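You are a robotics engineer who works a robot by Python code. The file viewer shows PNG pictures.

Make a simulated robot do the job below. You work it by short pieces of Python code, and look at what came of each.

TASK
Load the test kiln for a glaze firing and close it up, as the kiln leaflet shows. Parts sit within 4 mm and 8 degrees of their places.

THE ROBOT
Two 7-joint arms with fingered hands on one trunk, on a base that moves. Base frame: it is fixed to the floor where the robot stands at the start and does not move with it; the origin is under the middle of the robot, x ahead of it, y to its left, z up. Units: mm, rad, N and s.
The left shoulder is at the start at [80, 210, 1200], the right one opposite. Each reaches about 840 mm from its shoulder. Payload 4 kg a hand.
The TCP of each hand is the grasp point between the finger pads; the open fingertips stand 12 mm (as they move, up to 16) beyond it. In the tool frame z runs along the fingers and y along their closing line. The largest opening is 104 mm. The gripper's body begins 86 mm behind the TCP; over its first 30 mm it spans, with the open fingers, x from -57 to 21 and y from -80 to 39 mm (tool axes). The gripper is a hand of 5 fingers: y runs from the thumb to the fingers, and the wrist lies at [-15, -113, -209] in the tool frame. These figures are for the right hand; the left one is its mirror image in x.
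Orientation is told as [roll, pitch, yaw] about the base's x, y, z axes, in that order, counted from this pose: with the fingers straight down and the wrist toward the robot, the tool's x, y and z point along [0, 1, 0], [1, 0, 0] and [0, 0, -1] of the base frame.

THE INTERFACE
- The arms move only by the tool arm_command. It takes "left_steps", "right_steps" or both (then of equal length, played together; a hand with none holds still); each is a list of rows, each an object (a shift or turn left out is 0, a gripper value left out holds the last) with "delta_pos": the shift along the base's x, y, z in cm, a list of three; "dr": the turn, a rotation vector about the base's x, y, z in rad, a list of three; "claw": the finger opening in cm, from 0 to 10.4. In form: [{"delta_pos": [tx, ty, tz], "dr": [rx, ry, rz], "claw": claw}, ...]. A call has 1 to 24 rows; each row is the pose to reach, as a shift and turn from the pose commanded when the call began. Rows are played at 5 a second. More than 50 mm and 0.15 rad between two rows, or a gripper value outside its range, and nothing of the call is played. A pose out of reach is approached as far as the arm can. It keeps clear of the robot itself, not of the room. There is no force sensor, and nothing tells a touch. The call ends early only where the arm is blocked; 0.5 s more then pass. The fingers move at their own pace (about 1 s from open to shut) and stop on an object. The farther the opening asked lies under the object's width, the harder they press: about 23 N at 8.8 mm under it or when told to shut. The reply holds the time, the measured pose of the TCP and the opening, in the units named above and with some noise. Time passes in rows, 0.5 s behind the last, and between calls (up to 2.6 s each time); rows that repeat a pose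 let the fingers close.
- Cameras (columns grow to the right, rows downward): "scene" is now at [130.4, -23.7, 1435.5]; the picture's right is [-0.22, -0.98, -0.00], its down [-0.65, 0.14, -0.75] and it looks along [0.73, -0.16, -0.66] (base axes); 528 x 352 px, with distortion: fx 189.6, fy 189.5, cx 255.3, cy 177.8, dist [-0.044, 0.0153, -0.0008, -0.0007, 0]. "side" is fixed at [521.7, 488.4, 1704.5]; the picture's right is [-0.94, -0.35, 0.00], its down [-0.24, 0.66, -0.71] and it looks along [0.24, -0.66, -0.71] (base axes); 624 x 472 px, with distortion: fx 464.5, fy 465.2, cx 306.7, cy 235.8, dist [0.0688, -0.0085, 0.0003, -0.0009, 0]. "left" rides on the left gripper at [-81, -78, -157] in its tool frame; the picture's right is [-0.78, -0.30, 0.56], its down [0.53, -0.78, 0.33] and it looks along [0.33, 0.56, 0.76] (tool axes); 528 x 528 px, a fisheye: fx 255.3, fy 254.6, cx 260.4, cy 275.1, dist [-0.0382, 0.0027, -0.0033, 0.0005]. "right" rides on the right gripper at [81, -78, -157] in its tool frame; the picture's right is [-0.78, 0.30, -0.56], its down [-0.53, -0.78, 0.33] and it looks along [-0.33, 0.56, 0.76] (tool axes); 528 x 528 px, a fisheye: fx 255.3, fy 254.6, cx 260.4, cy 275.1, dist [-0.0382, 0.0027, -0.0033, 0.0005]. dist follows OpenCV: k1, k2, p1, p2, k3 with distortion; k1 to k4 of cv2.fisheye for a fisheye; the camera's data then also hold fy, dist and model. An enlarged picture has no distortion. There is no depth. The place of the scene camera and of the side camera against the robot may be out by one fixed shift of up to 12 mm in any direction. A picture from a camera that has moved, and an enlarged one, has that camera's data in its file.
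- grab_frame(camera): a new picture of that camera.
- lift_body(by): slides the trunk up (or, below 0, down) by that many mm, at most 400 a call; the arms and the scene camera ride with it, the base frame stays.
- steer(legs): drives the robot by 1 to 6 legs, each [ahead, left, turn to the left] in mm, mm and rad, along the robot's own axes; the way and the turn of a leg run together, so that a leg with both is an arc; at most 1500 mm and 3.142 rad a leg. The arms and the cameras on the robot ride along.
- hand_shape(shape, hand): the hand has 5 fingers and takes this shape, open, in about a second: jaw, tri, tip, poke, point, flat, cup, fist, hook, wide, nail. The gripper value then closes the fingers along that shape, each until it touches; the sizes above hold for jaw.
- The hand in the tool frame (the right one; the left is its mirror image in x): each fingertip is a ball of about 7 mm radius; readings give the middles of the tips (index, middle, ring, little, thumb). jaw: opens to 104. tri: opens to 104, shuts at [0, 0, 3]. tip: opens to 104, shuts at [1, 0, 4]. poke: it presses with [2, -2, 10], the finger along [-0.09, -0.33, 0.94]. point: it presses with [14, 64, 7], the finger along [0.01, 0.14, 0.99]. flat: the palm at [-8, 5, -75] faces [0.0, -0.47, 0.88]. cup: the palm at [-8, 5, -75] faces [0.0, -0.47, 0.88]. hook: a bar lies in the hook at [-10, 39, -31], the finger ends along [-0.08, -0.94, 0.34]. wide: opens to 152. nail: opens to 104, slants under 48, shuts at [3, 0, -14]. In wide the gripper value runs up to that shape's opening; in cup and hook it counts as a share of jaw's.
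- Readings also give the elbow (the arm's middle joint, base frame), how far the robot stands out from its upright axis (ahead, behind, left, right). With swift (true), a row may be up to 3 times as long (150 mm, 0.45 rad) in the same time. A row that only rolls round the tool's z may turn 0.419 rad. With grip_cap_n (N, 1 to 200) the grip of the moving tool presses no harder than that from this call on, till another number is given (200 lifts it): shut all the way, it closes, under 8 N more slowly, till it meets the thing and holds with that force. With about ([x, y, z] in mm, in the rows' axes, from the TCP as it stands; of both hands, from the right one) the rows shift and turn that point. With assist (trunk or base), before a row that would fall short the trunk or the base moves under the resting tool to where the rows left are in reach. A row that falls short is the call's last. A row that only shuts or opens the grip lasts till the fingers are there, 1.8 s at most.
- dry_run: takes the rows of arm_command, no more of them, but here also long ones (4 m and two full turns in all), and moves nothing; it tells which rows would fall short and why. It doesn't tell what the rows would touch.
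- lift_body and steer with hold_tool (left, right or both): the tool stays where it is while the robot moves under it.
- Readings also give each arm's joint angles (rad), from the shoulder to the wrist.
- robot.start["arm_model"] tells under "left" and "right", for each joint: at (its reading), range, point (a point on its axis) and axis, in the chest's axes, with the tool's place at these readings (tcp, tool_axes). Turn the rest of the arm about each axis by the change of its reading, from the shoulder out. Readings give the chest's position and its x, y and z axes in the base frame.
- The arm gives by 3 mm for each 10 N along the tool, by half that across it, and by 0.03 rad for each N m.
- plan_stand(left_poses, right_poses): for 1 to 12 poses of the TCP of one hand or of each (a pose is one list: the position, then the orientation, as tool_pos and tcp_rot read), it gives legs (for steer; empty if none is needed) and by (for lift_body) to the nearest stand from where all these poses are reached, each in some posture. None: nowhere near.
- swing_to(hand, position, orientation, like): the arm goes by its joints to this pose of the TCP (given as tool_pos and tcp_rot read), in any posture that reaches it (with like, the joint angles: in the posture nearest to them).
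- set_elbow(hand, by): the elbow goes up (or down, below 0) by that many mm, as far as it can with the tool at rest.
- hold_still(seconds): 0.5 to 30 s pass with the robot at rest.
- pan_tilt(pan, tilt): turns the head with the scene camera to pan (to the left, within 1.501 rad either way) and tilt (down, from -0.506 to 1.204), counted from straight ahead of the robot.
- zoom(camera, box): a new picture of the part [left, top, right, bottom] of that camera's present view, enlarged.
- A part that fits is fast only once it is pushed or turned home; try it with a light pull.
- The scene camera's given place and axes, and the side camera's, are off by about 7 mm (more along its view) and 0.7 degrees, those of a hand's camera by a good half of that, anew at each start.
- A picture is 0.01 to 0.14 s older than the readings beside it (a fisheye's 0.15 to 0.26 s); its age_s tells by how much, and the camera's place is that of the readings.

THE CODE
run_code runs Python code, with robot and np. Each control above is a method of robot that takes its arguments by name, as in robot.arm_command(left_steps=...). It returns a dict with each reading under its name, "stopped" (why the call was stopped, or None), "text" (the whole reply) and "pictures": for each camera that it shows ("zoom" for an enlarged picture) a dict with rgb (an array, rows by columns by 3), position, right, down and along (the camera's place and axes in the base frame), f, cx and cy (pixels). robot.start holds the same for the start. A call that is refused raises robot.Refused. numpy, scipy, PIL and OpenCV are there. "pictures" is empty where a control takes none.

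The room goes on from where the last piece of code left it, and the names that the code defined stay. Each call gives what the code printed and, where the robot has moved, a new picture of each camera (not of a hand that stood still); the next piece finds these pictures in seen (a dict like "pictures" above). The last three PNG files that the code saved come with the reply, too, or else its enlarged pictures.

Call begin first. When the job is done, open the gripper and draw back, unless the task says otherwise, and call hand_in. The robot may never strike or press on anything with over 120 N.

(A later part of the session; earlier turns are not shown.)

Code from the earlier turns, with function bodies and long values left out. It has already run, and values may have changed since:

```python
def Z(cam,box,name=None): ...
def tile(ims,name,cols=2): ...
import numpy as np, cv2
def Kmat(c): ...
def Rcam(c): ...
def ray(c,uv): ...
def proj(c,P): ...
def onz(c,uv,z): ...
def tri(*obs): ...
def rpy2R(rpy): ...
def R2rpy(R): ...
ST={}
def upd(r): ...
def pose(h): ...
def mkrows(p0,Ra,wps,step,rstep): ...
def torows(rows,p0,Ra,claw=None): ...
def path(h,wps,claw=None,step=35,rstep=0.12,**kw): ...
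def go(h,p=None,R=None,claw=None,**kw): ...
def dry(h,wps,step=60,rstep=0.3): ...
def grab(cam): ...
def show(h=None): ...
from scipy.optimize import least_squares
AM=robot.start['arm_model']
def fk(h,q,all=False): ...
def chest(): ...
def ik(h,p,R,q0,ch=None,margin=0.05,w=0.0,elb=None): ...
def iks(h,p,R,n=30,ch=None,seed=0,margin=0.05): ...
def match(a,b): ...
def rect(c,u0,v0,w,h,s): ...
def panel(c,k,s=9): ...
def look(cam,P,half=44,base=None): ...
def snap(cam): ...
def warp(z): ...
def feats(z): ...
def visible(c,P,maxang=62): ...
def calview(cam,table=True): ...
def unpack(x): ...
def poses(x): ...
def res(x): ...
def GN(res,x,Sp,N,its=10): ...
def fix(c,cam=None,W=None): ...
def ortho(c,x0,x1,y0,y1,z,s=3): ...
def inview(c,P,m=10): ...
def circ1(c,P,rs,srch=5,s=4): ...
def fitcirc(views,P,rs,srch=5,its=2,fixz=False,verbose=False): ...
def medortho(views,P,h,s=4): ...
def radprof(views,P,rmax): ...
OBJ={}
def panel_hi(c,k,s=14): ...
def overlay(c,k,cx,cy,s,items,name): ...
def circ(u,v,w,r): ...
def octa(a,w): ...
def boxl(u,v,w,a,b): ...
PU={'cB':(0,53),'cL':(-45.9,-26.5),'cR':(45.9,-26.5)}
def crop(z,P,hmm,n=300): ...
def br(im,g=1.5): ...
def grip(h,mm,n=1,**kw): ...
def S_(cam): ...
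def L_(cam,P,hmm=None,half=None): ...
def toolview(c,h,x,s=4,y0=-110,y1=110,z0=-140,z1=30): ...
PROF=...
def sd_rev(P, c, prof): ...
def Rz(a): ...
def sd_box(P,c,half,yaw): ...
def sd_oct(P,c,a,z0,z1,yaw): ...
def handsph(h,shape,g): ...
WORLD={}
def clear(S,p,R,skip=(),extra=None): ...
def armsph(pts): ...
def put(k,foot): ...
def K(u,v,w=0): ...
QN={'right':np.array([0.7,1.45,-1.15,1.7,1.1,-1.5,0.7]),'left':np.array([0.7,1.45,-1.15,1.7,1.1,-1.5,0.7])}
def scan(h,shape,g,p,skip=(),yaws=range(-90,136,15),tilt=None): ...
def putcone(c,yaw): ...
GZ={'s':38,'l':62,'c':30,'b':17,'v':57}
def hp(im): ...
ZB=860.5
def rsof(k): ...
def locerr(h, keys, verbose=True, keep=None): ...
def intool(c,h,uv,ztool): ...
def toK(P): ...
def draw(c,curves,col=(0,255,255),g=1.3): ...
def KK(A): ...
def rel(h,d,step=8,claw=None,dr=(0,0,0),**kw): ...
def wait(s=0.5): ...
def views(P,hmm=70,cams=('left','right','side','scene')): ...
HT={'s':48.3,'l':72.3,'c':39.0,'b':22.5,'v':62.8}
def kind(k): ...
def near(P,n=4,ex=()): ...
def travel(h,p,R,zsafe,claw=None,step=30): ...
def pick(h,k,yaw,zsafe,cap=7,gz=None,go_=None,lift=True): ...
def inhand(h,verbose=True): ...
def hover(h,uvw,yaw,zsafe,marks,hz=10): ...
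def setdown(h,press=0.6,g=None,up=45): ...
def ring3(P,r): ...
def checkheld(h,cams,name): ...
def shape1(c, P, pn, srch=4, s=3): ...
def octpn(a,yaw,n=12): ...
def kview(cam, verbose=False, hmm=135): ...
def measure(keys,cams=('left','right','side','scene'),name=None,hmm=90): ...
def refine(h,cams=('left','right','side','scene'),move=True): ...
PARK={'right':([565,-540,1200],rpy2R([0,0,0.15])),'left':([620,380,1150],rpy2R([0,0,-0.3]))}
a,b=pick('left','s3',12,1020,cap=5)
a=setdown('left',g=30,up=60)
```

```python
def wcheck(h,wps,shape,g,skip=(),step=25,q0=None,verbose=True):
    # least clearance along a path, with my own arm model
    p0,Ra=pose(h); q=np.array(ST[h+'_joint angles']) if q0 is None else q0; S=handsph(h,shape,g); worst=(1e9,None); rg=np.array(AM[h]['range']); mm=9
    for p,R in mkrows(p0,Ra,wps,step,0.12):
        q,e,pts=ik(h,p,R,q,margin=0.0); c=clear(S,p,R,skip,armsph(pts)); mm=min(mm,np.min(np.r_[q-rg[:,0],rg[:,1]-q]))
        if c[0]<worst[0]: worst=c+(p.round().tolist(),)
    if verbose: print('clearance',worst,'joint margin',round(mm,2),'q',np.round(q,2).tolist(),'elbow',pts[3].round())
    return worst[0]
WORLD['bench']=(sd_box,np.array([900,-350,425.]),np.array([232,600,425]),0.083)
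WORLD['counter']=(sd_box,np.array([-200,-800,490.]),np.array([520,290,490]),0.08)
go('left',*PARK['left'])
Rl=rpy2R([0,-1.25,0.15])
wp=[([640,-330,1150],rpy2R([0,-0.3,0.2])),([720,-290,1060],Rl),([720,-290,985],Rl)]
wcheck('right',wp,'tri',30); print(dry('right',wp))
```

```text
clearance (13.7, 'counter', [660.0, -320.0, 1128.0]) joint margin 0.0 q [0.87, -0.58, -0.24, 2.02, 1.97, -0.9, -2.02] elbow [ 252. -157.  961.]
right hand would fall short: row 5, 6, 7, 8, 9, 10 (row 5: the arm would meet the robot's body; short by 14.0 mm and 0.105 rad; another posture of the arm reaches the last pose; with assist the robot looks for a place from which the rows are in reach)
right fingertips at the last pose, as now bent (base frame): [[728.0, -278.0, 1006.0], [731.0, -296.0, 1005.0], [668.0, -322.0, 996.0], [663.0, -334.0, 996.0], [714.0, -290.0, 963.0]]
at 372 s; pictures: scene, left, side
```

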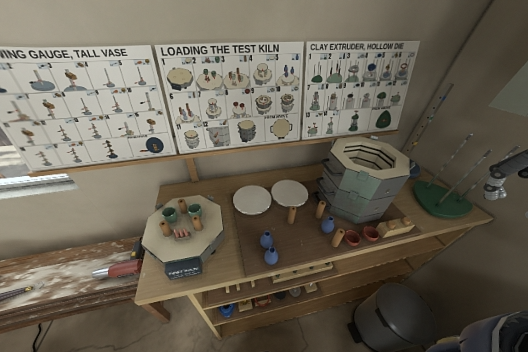

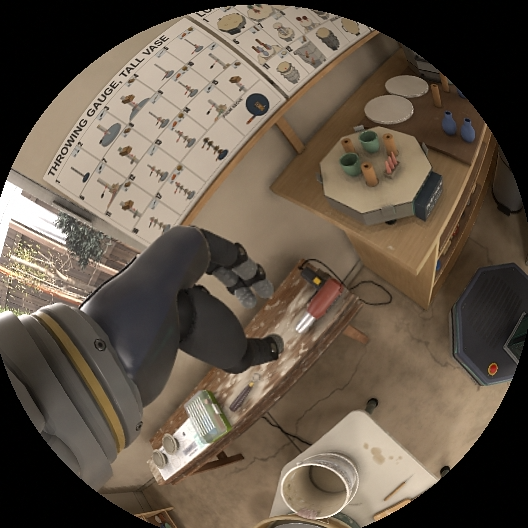

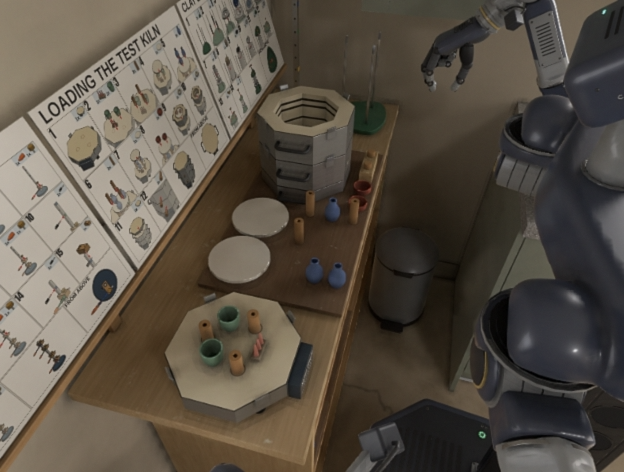

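```python
rng=np.random.default_rng(1); best_=[]
h='right'; S_h=handsph(h,'tri',30); rg=np.array(AM[h]['range']); tgt=np.array([919,-158,872.])
for i in range(900):
    o=[rng.uniform(-1.0,0.3),rng.uniform(-1.2,-0.4),rng.uniform(-0.2,1.0)]; R=rpy2R(o)
    p=np.array([rng.uniform(720,900),rng.uniform(-330,-100),rng.uniform(930,1030)]); cp_=p+R@[81,-78,-157]
    d=tgt-cp_; el=np.degrees(np.arctan2(-d[2],np.hypot(d[0],d[1])))
    if el>24: continue
    dl=R.T@d/np.linalg.norm(d)
    if dl@[-0.33,0.56,0.76]<0.7 or dl@[-0.78,0.3,-0.56]>-0.12: continue
    q,e,pts=ik(h,p,R,QN[h]); mg=np.min(np.r_[q-rg[:,0],rg[:,1]-q])
    if e>1.5 or mg<0.15 or q[3]>2.25: continue
    c=clear(S_h,p,R,(),armsph(pts))
    if c[0]>20: best_.append((round(el,1),p.round(),np.round(o,2).tolist(),c,cp_.round(),np.round(q,2).tolist()))
best_.sort(key=lambda a:a[0])
for b in best_[:6]: print(b)
```

```text
(np.float64(8.4), array([ 725., -220.,  938.]), [0.07, -1.17, 0.46], (25.6, 'v1'), array([ 533., -236.,  930.]), [1.13, -0.49, -0.44, 1.85, 1.68, -1.26, -1.79])
(np.float64(11.3), array([ 740., -328.,  951.]), [-0.25, -1.01, 0.71], (26.8, 'l3'), array([ 547., -339.,  955.]), [1.28, -0.17, -0.43, 1.85, 1.57, -1.36, -1.6])
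(np.float64(11.4), array([ 743., -274.,  933.]), [-0.82, -0.48, 0.48], (38.2, 'l1'), array([ 583., -166.,  940.]), [1.0, 1.05, -2.31, 2.17, -0.64, -1.58, 1.07])
(np.float64(12.6), array([ 760., -222.,  930.]), [-0.28, -0.89, 0.59], (25.4, 'v1'), array([ 569., -204.,  951.]), [1.43, 1.06, -2.39, 2.02, -1.32, -0.71, 1.97])
(np.float64(12.8), array([ 818., -216.,  951.]), [-0.33, -1.1, 0.43], (26.8, 'v2'), array([ 633., -161.,  937.]), [0.87, 1.19, -2.41, 1.83, -1.08, -1.39, 2.1])
(np.float64(13.2), array([ 765., -226.,  932.]), [-0.65, -0.62, 0.51], (25.5, 'v2'), array([ 593., -140.,  949.]), [0.82, 1.18, -2.31, 2.1, -0.59, -1.52, 1.39])
at 372 s; pictures: none, as the robot has not moved
```

```python
Rl=rpy2R([-0.75,-0.5,0.48])
wp=[([660,-330,1150],rpy2R([0,-0.1,0.3])),([745,-270,1060],Rl),([745,-270,950],Rl)]
c_=wcheck('right',wp,'tri',30); t=dry('right',wp); print(t)
if c_>20 and 'every row' in t:
    path('right',wp,step=25); wait(); show('right'); snap('right')
    a=L_('right',[919,-158,875],95); b=L_('right',[932,-308,875],95); tile([br(a),br(b)],'v1.png')
```

```text
clearance (44.5, 'l1', [745.0, -270.0, 950.0]) joint margin 0.06 q [0.91, 1.23, -2.29, 2.23, -0.49, -1.61, 1.22] elbow [ 540. -527. 1112.]
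every row is in reach
right fingertips at the last pose, as now bent (base frame): [[764.0, -254.0, 954.0], [764.0, -269.0, 964.0], [704.0, -267.0, 998.0], [700.0, -274.0, 1008.0], [728.0, -280.0, 938.0]]
right [744.6, -269.8, 951.9] [-0.748, -0.496, 0.481] gap 29.1 elbow [563.0, -518.0, 1135.0] q [0.83, 1.31, -2.31, 2.25, -0.43, -1.67, 1.3]
at 378 s; pictures: scene, right, side, v1.png
```

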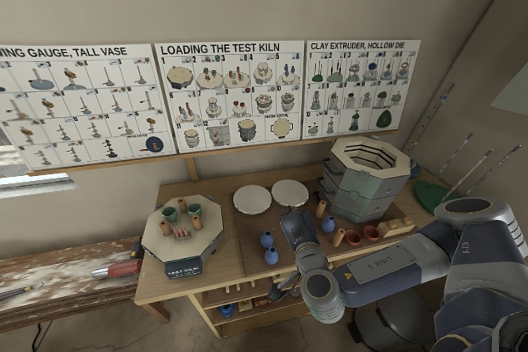

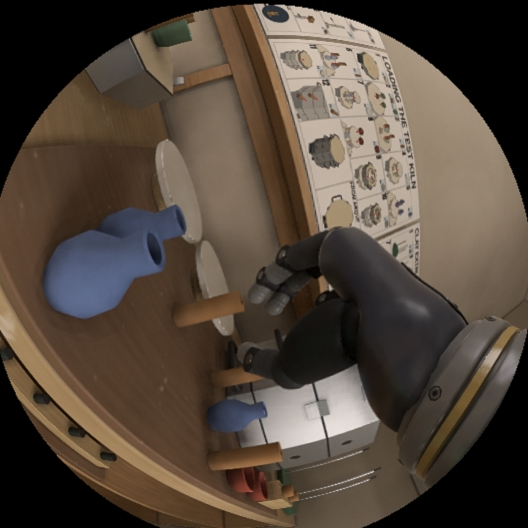

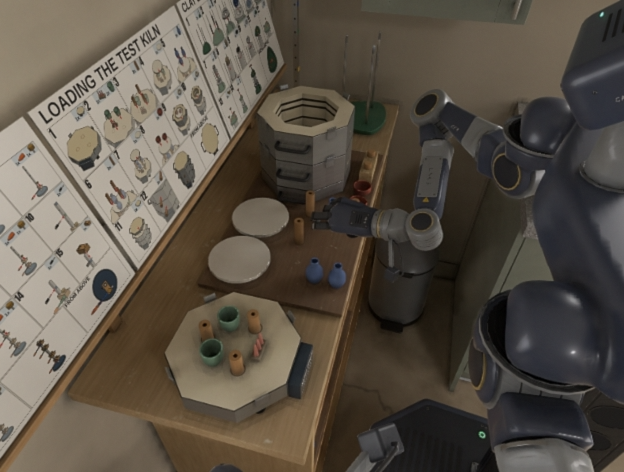

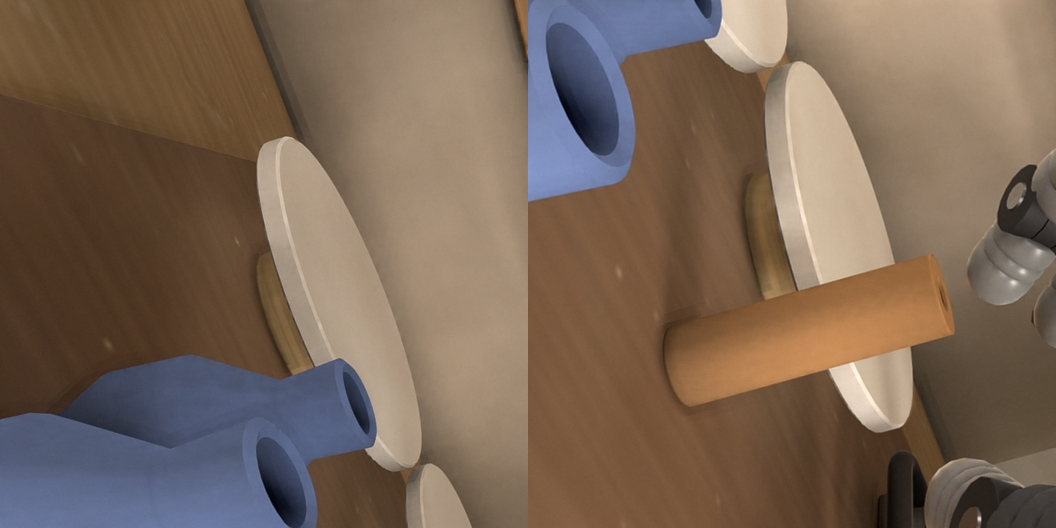

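```python
ims=[]
for z,k in((a,'sh1'),(b,'sh2')):
    P=OBJ[k]; ims.append(draw(crop(z,P-[0,0,10],85,800),[ring3(P,72),ring3(P-[0,0,9],72),ring3([P[0],P[1],ZB],36)]))
tile(ims,'v2.png')
path('right',[([745,-270,1060],Rl),([700,-250,1100],rpy2R([0,0,0.3]))],step=25); show('right')
```

```text
right [699.0, -248.2, 1100.2] [0.0, -0.002, 0.296] gap 29.1 elbow [524.0, -553.0, 1163.0] q [1.0, 1.49, -0.99, 2.18, 1.35, -1.66, 0.78]
at 381 s; pictures: scene, right, side, v2.png
```

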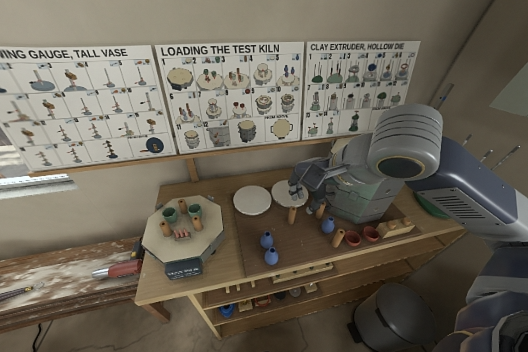

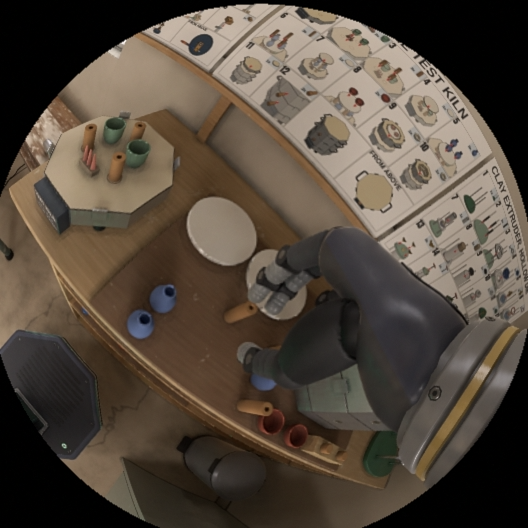

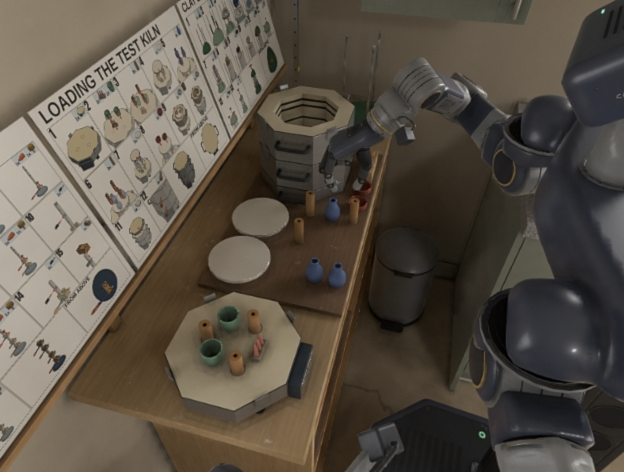

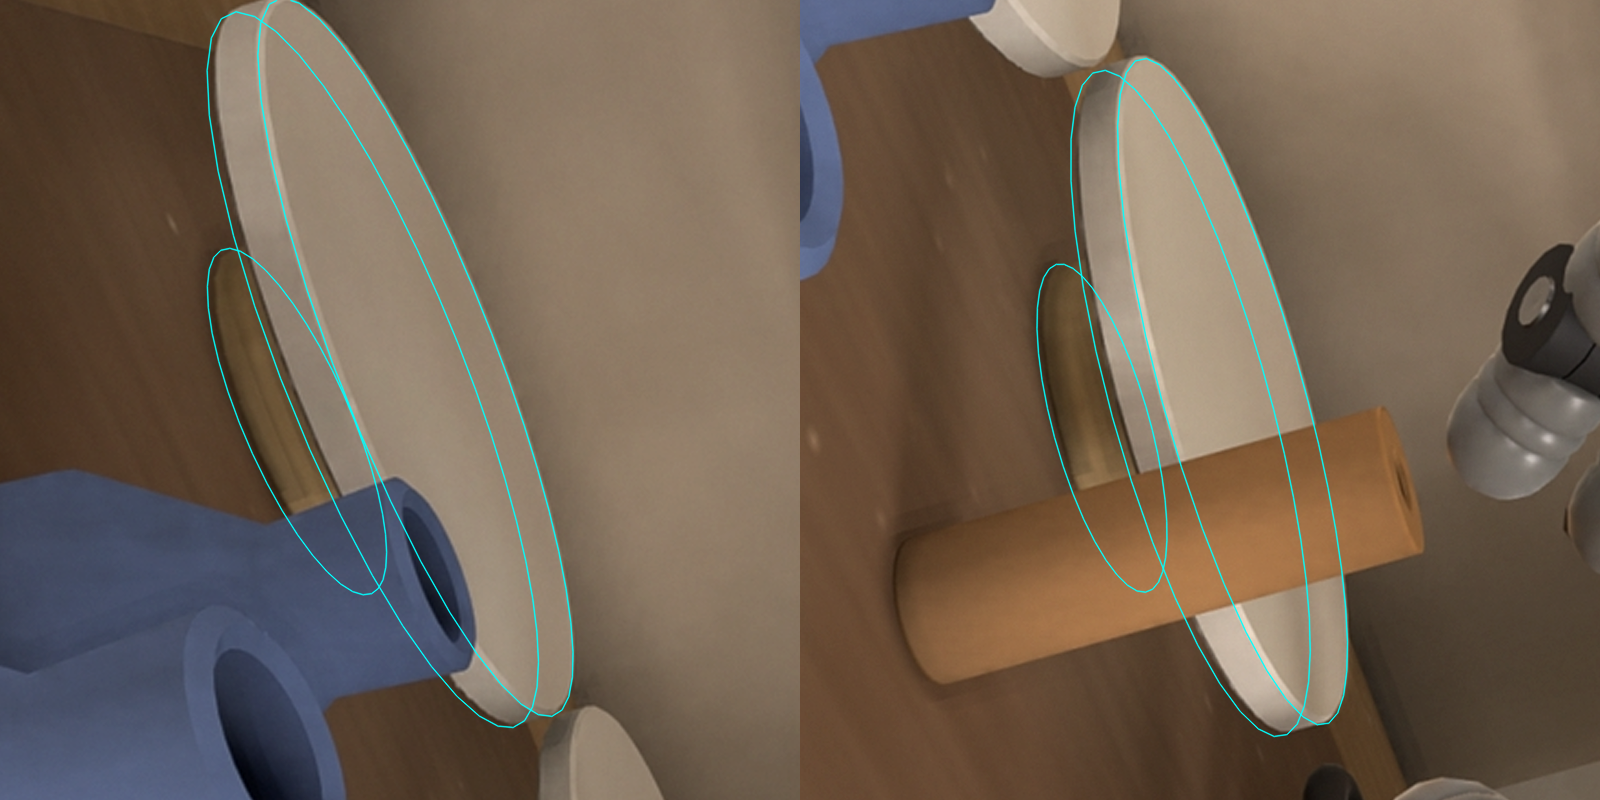

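```python
PROF['sh']=[(0,72),(8,72)]; HT['sh']=8; PROF['puck']=[(0,34),(24,34)]
for k in('sh1','sh2'): OBJ[k][2]=892.0; put(k,OBJ[k]-[0,0,8]); put('puck'+k[-1],[*OBJ[k][:2],ZB])
WORLD['ledge']=(sd_box,np.array([1065,0,1250.]),np.array([100,800,225]),0.083)
for h in['right','left']:
    for k in('sh1','sh2'): print(h,k,scan(h,'wide',152,[*OBJ[k][:2],879.5],skip=(k,),yaws=range(-45,76,15)))
# where is the ledge really?
c=S_('scene'); s=S_('side'); a=L_('scene',[990,-20,1030],150); b=L_('side',[990,50,1030],200); c2=S_('right'); c3=L_('right',[990,-20,1030],150)
tile([br(a),br(b),br(c3)],'v1.png',3)
```

```text
right sh1 -45:0.5sh2 -30:17.1sh2 -15:17.2ledge 0:14.5ledge 15:11.1ledge 30:7.1ledge 45:1.5ledge 60:-1.2ledge 75:-1.7sh2
right sh2 -45:8.0handles -30:19.0ledge -15:16.7ledge 0:14.2ledge 15:-3.1handles 30:-23.4handles 45:-31.5handles 60:-51.6stack 75:-57.3stack!
left sh1 -45:-0.6ledge -30:3.2ledge -15:9.5ledge 0:12.8ledge 15:16.7ledge 30:17.9ledge 45:21.1ledge!
left sh2
at 381 s; pictures: v1.png
```

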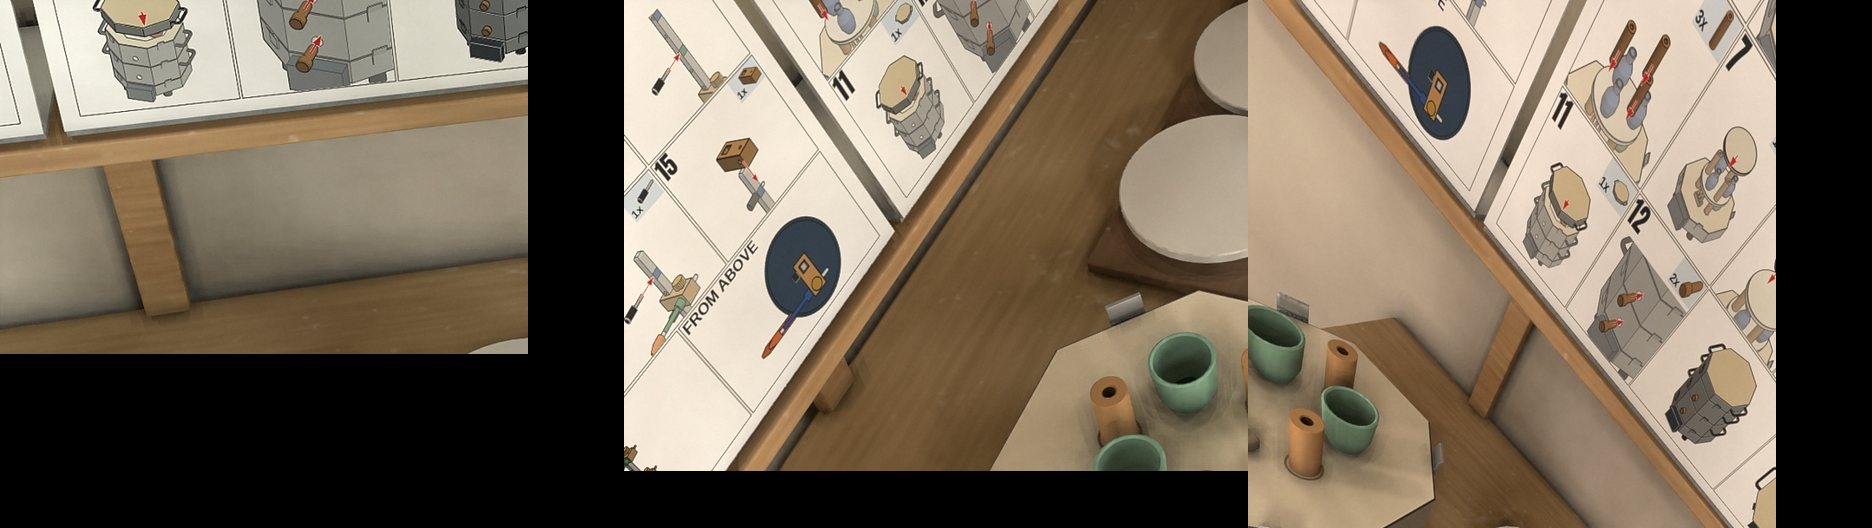

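```python
nW=np.array([np.cos(0.083),np.sin(0.083),0])
def line2d(obs):
    A=[];B=[]
    for c,uv in obs:
        d=ray(c,uv); d2=np.array([d@nW,d[2]]); d2/=np.linalg.norm(d2); nn=np.array([-d2[1],d2[0]]); A.append(nn); B.append(nn@[c['position']@nW,c['position'][2]])
    x,rs,_,_=np.linalg.lstsq(np.array(A),np.array(B),rcond=None); return x,np.array(A)@x-B
print('lower front edge',line2d([(a,(130,163)),(c3,(272,311)),(b,(221,343))]))
print('poster bottom',tri((a,(67,132)),(b,(903-624,217)),(c3,(1488-1248,217))))
print('post foot',tri((a,(146,316)),(c3,(1470-1248,408)),(b,(815-624,400))))
```

```text
lower front edge (array([ 986.1, 1048.1]), array([-0.9,  0.7,  0.2]))
poster bottom (array([ 981.4,   72.4, 1075.9]), [2.0, 1.5, 3.3])
post foot (array([1102.3,   91.2,  843.8]), [4.4, 7.4, 9.9])
at 381 s; pictures: none, as the robot has not moved
```

```python
WORLD['ledge']=(sd_box,np.r_[1084*nW[:2],1082.],np.array([100,900,38]),0.083)
WORLD['poster']=(sd_box,np.r_[1096*nW[:2],1300.],np.array([100,900,190]),0.083)
upd(robot.hand_shape(shape='wide',hand='right'))
Rw=rpy2R([0,0,0.1]); Cs=OBJ['sh1'].copy()
Gw=np.r_[Cs[:2],879.5]-Rw@[-4,0.5,0]
wp=[([840,-150,1010],Rw),(Gw+[0,0,55],Rw),(Gw+[0,0,25],Rw)]
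c_=wcheck('right',wp,'wide',152,skip=('sh1',)); t=dry('right',wp+[(Gw,Rw)]); print(t)
if c_>12 and 'every row' in t:
    path('right',wp,step=20,claw=152); wait(); show('right'); print(ST['right_fingertips'])
    E=locerr('right',['sh1','v1','v2','s3','c1'])
    L=views(Cs,110); tile([br(z) for z in L],'v1.png',2)
```

```text
clearance (26.2, 'ledge', [902.0, -153.0, 950.0]) joint margin 0.38 q [0.42, 1.25, -1.47, 1.3, 0.76, -1.13, 0.88] elbow [ 628. -423. 1105.]
every row is in reach
right fingertips at the last pose, as now bent (base frame): [[999.0, -141.0, 891.0], [999.0, -158.0, 889.0], [995.0, -176.0, 890.0], [991.0, -195.0, 906.0], [835.0, -165.0, 892.0]]
right [917.6, -155.4, 904.2] [-0.004, 0.002, 0.101] gap 151.9 elbow [633.0, -425.0, 1110.0] q [0.42, 1.26, -1.48, 1.31, 0.76, -1.14, 0.89]
[[6.8, 83.5, -14.1], [-11.5, 82.8, -13.4], [-28.0, 82.2, -17.5], [-45.9, 78.1, -38.1], [-0.3, -84.2, -16.1]]
right landmarks [('sh1', [0.2, 1.1], 2.38)] -> [ 0.4  0.9 -0.3]
at 387 s; pictures: scene, right, side, v1.png
```

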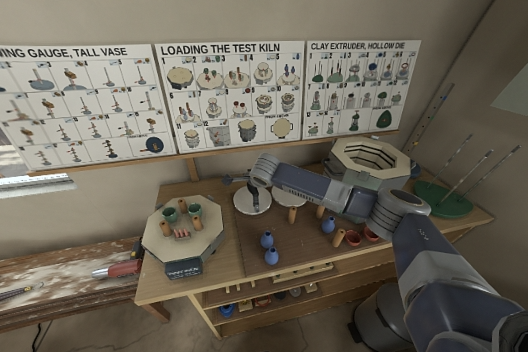

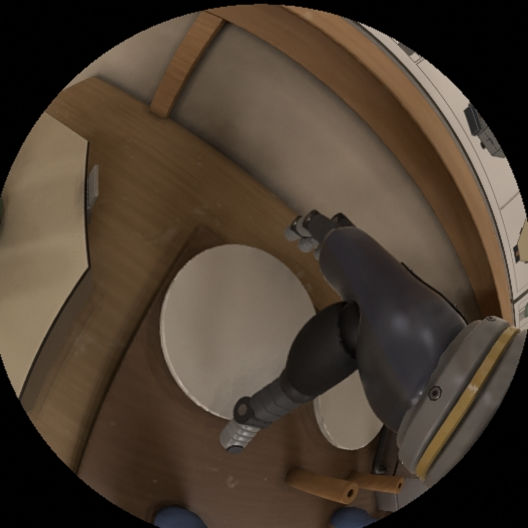

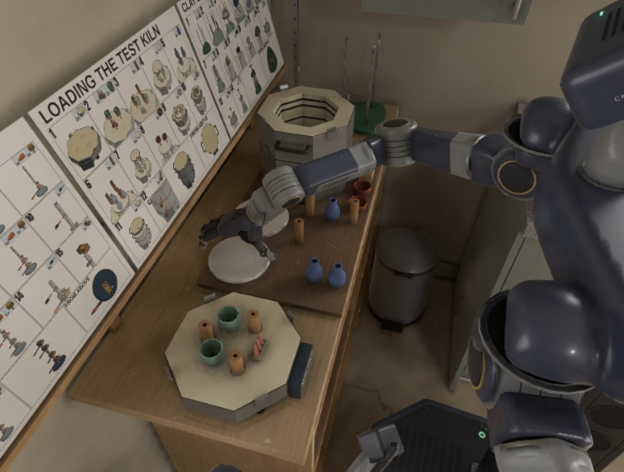

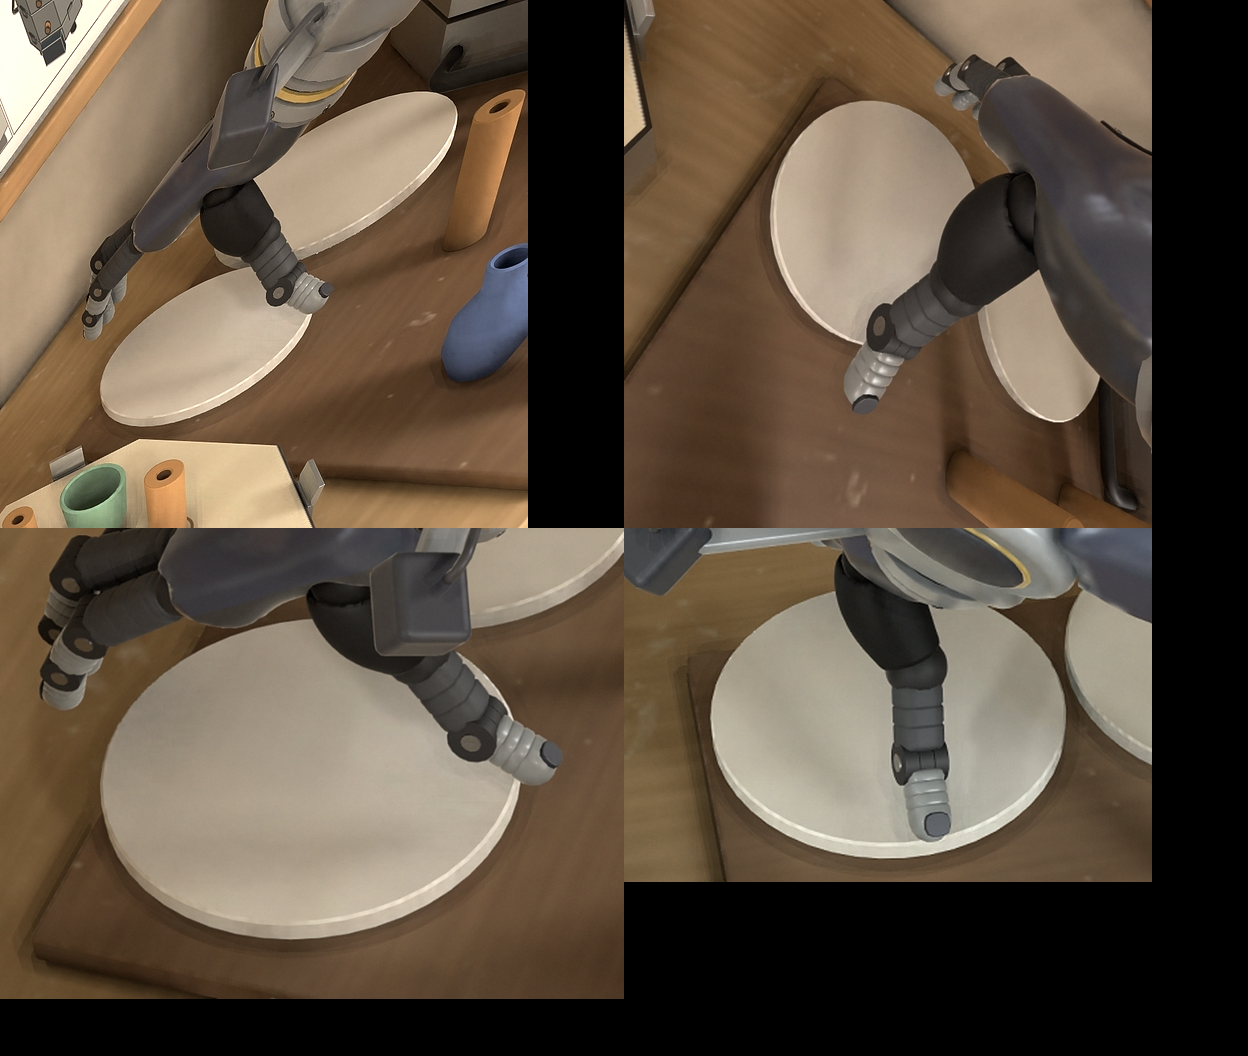

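```python
p=pose('right')[0]+E; d=Gw+[0,0,0.5]-p; print(d)
rel('right',[d[0],d[1],0]); rel('right',[0,0,d[2]],step=4); wait(); show('right')
def sv(P,hmm=100):
    S_('side'); a=L_('side',P,hmm); S_('left'); b=L_('left',P,hmm); return [br(a),br(b)]
i1=sv(Cs)
grip('right',0,5,grip_cap_n=7); wait(); show('right'); print(ST['right_fingertips'])
i2=sv(Cs); tile(i1+i2,'v1.png',2)
```

```text
[  0.2   0.1 -23.9]
right [918.3, -155.6, 881.0] [-0.004, 0.002, 0.101] gap 151.9 elbow [628.0, -423.0, 1094.0] q [0.41, 1.22, -1.5, 1.28, 0.72, -1.1, 0.9]
right [918.8, -154.8, 881.3] [-0.005, 0.005, 0.101] gap 141.6 elbow [627.0, -422.0, 1094.0] q [0.41, 1.22, -1.5, 1.28, 0.72, -1.1, 0.9]
[[6.0, 74.1, -7.8], [-11.0, 73.7, -6.5], [-27.5, 71.8, -6.3], [-43.7, 65.3, -26.4], [-0.1, -80.8, -12.5]]
at 391 s; pictures: scene, right, side, v1.png
```

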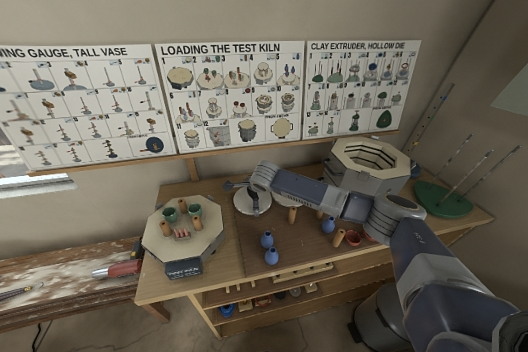

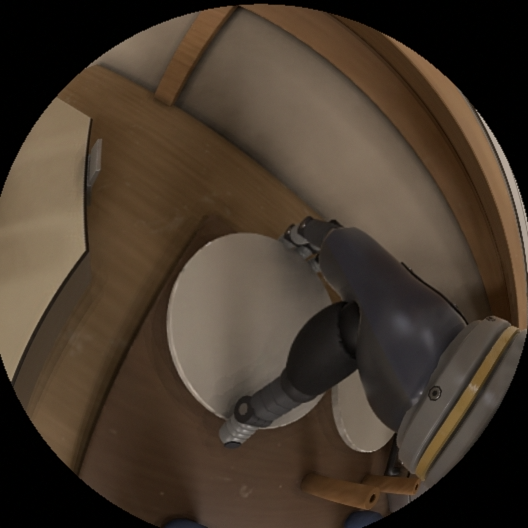

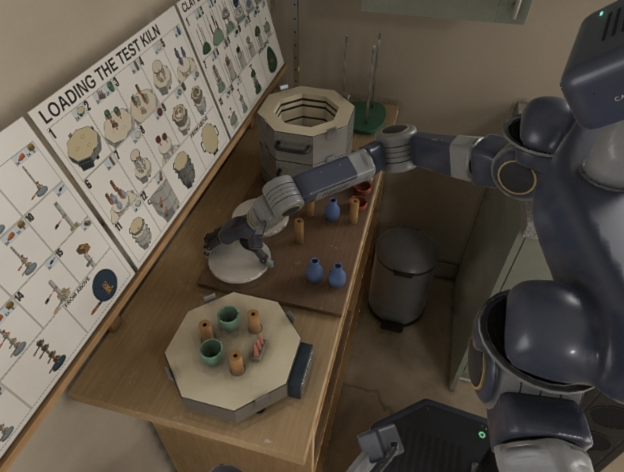

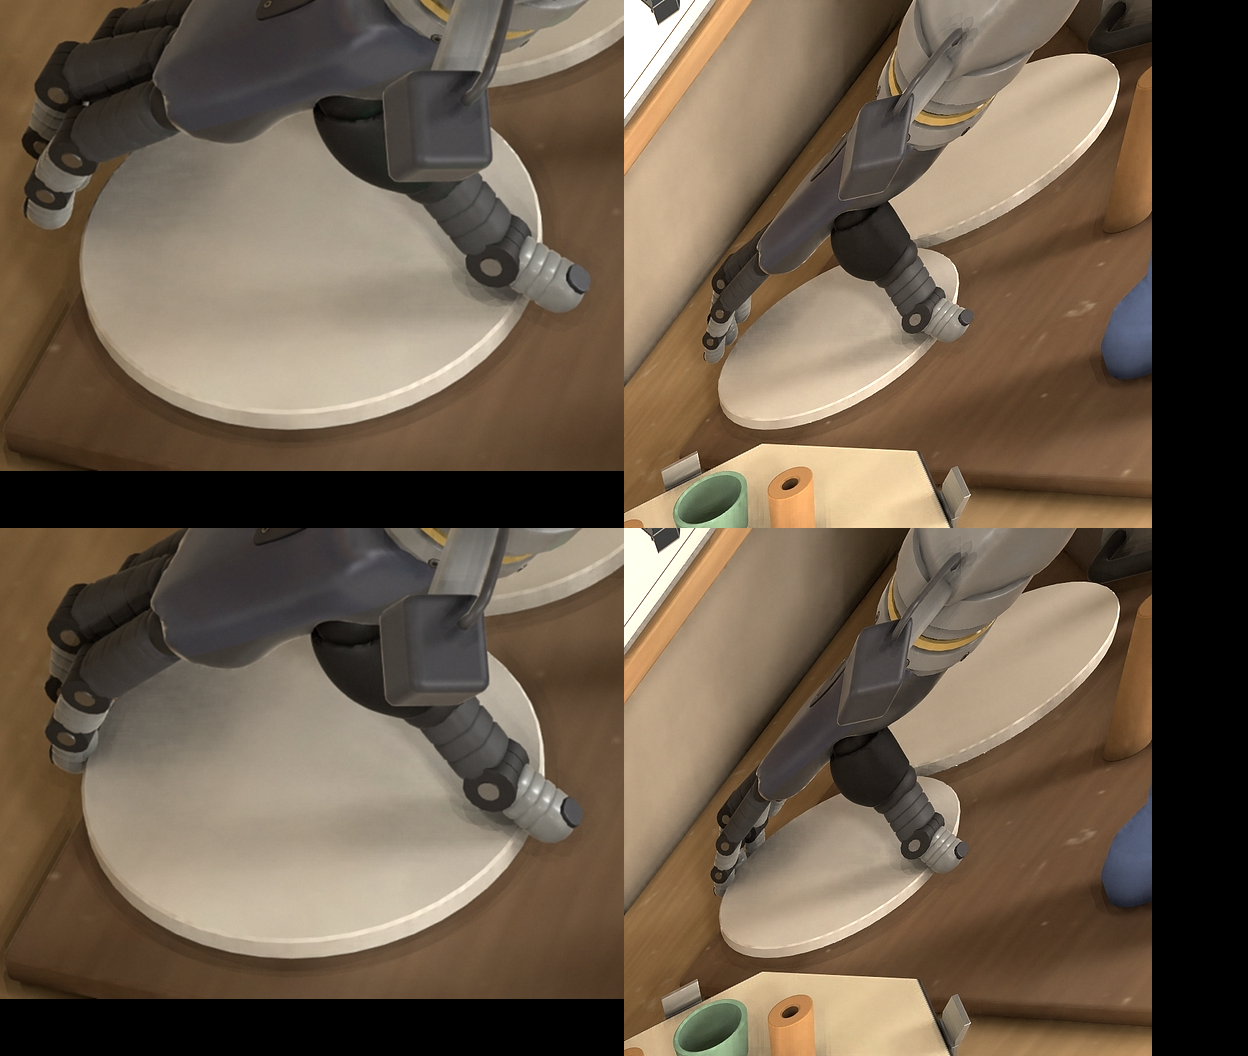

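```python
def fitdisc(L,P,r=72,srch=6,tilt=(0,0),its=3,verbose=True):
    # centre and tilt of a disc's top edge, from edge points in several views
    x=np.r_[P,tilt].astype(float); th=np.linspace(0,2*np.pi,120,endpoint=False)
    def pts3(x,rr): return np.c_[x[0]+rr*np.cos(th),x[1]+rr*np.sin(th),x[2]+rr*(np.cos(th)*x[3]+np.sin(th)*x[4])]
    for it in range(its):
        D=[]
        for c in L:
            g=cv2.GaussianBlur(c['rgb'].astype(np.float32),(0,0),0.8); H,W=g.shape[:2]
            P0=pts3(x,r); u=proj(c,P0); tn=np.roll(u,-1,0)-np.roll(u,1,0); n=np.c_[tn[:,1],-tn[:,0]]; n/=np.linalg.norm(n,axis=1)[:,None]
            n*=np.sign(((u-u.mean(0))*n).sum(1))[:,None]
            dv=P0-c['position']; far=(dv[:,0]*np.cos(th)+dv[:,1]*np.sin(th))>0
            Pe=P0-np.c_[0*th,0*th,np.where(far,0.6,7.4)]; u=proj(c,Pe)
            k=c['f']/(dv@c['along']); s=np.linspace(-srch,srch,49)
            mx=(u[:,0:1]+n[:,0:1]*s*k[:,None]).astype(np.float32); my=(u[:,1:2]+n[:,1:2]*s*k[:,None]).astype(np.float32)
            pr=cv2.remap(g,mx,my,cv2.INTER_LINEAR).mean(2); gr=-np.gradient(pr,axis=1); j=gr.argmax(1)
            ok=(u[:,0]>15)&(u[:,0]<W-15)&(u[:,1]>15)&(u[:,1]<H-15)&(gr.max(1)>1.5)&(j>0)&(j<48)
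            D.append((c,ok,far,n,u+n*(s[j]*k)[:,None],k))
        def f(x):
            o=[]
            for c,ok,far,n,m,k in D: o.append((((proj(c,pts3(x,r)-np.c_[0*th,0*th,np.where(far,0.6,7.4)])-m)*n).sum(1)/k)[ok])
            return np.concatenate(o)
        so=least_squares(f,x,loss='cauchy',f_scale=0.5,x_scale=[1,1,1,.01,.01]); x=so.x; srch=max(2.5,srch*0.6)
    if verbose: print('disc',x[:3],'slopes',np.round(x[3:],3).tolist(),'inliers',int((abs(so.fun)<0.7).sum()),'of',len(so.fun))
    return x
L=views(Cs,110); x0=fitdisc(L,Cs)
grip('right',0,4,grip_cap_n=14); wait(); print(ST['right_finger_gap'],ST['right_fingertips'])
rel('right',[0,0,5],step=1.5); wait(1); show('right'); print(ST['right_fingertips'])
L=views(Cs,110); x1=fitdisc(L,x0[:3]+[0,0,2.5]); tile([br(z) for z in L],'v1.png',2)
```

```text
disc [ 918.3 -158.4  891.6] slopes [0.002, -0.003] inliers 322 of 334
134.7 [[5.6, 76.1, -7.3], [-10.8, 76.0, -5.8], [-27.8, 72.6, -6.5], [-43.7, 64.3, -24.9], [1.8, -78.1, -8.1]]
right [919.9, -154.8, 891.5] [-0.003, 0.007, 0.102] gap 123.6 elbow [632.0, -422.0, 1098.0] q [0.41, 1.24, -1.48, 1.28, 0.75, -1.12, 0.88]
[[5.4, 68.3, -2.6], [-11.6, 69.0, -2.1], [-28.1, 67.3, -5.3], [-43.1, 61.0, -21.4], [0.5, -68.4, -3.7]]
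disc [ 914.  -159.2  893.5] slopes [0.066, -0.008] inliers 273 of 371
at 395 s; pictures: scene, right, side, v1.png
```

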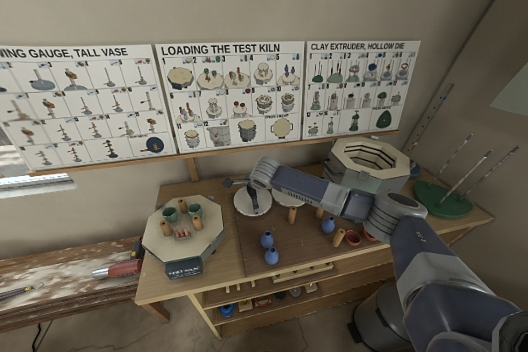

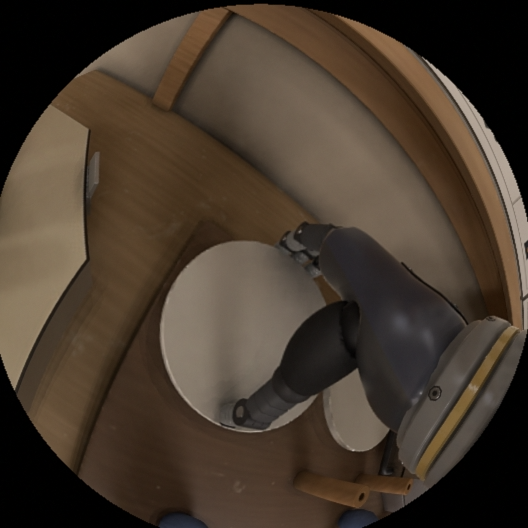

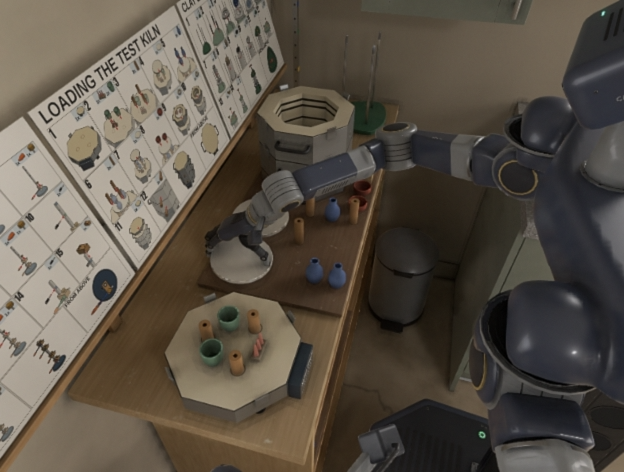

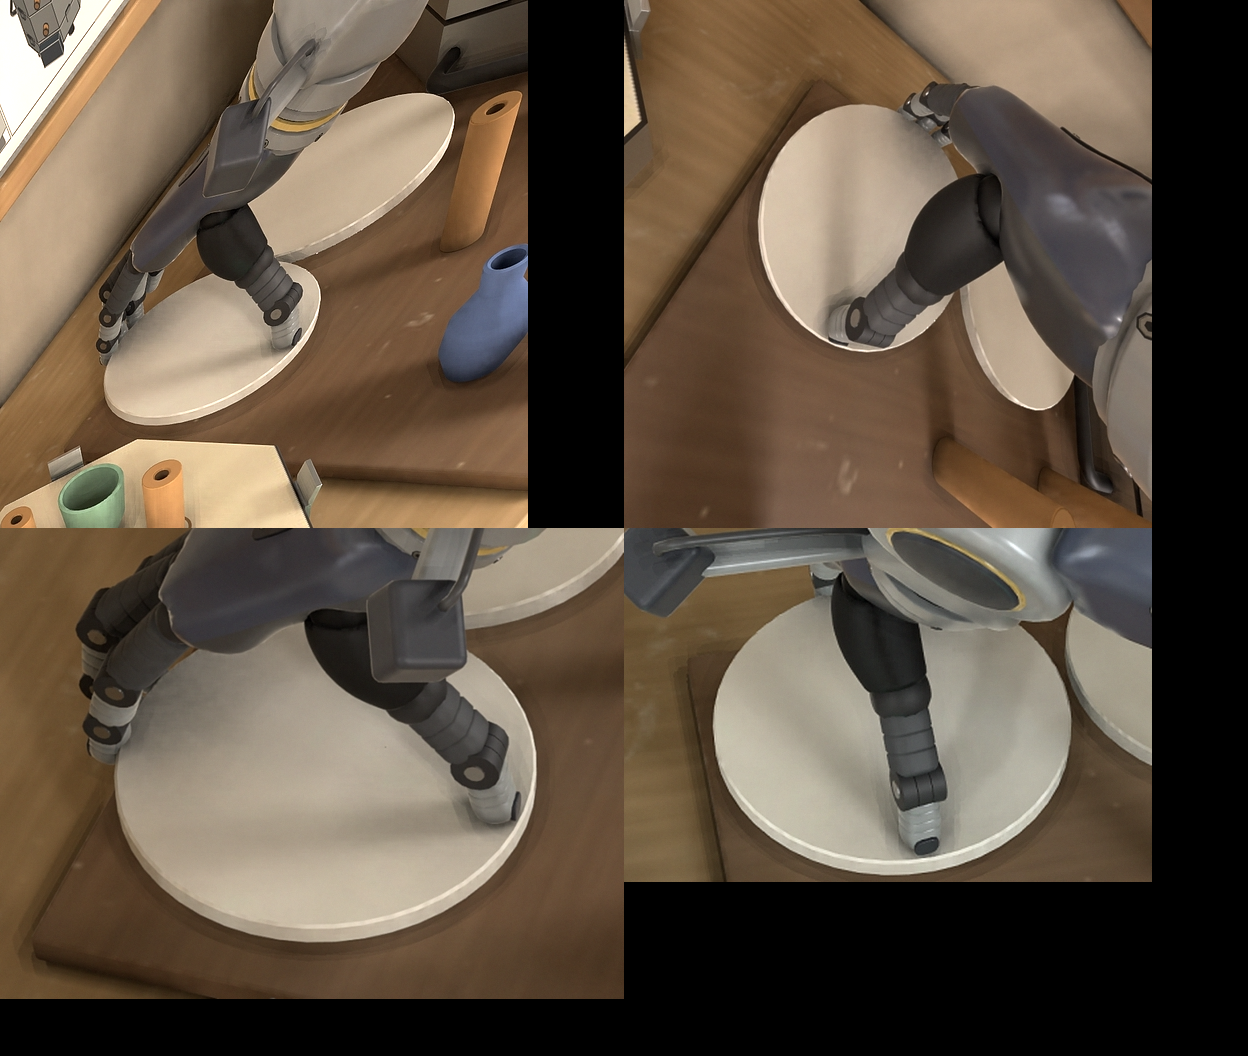

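```python
for g in (128,134,140,146,152): grip('right',g,2,grip_cap_n=5)
wait(); show('right')
rel('right',[0,0,35],step=6); go('right',[820,-160,1010],Rw,step=20); wait()
L=views(Cs,110); x1=fitdisc(L,[914,-159,892]); tile([br(z) for z in L],'v1.png',2)
```

```text
right [917.6, -156.3, 885.4] [-0.005, 0.003, 0.101] gap 152.1 elbow [627.0, -424.0, 1094.0] q [0.41, 1.22, -1.5, 1.29, 0.72, -1.11, 0.9]
disc [ 909.8 -158.4  891.9] slopes [-0.0, -0.001] inliers 381 of 448
at 405 s; pictures: scene, right, side, v1.png
```

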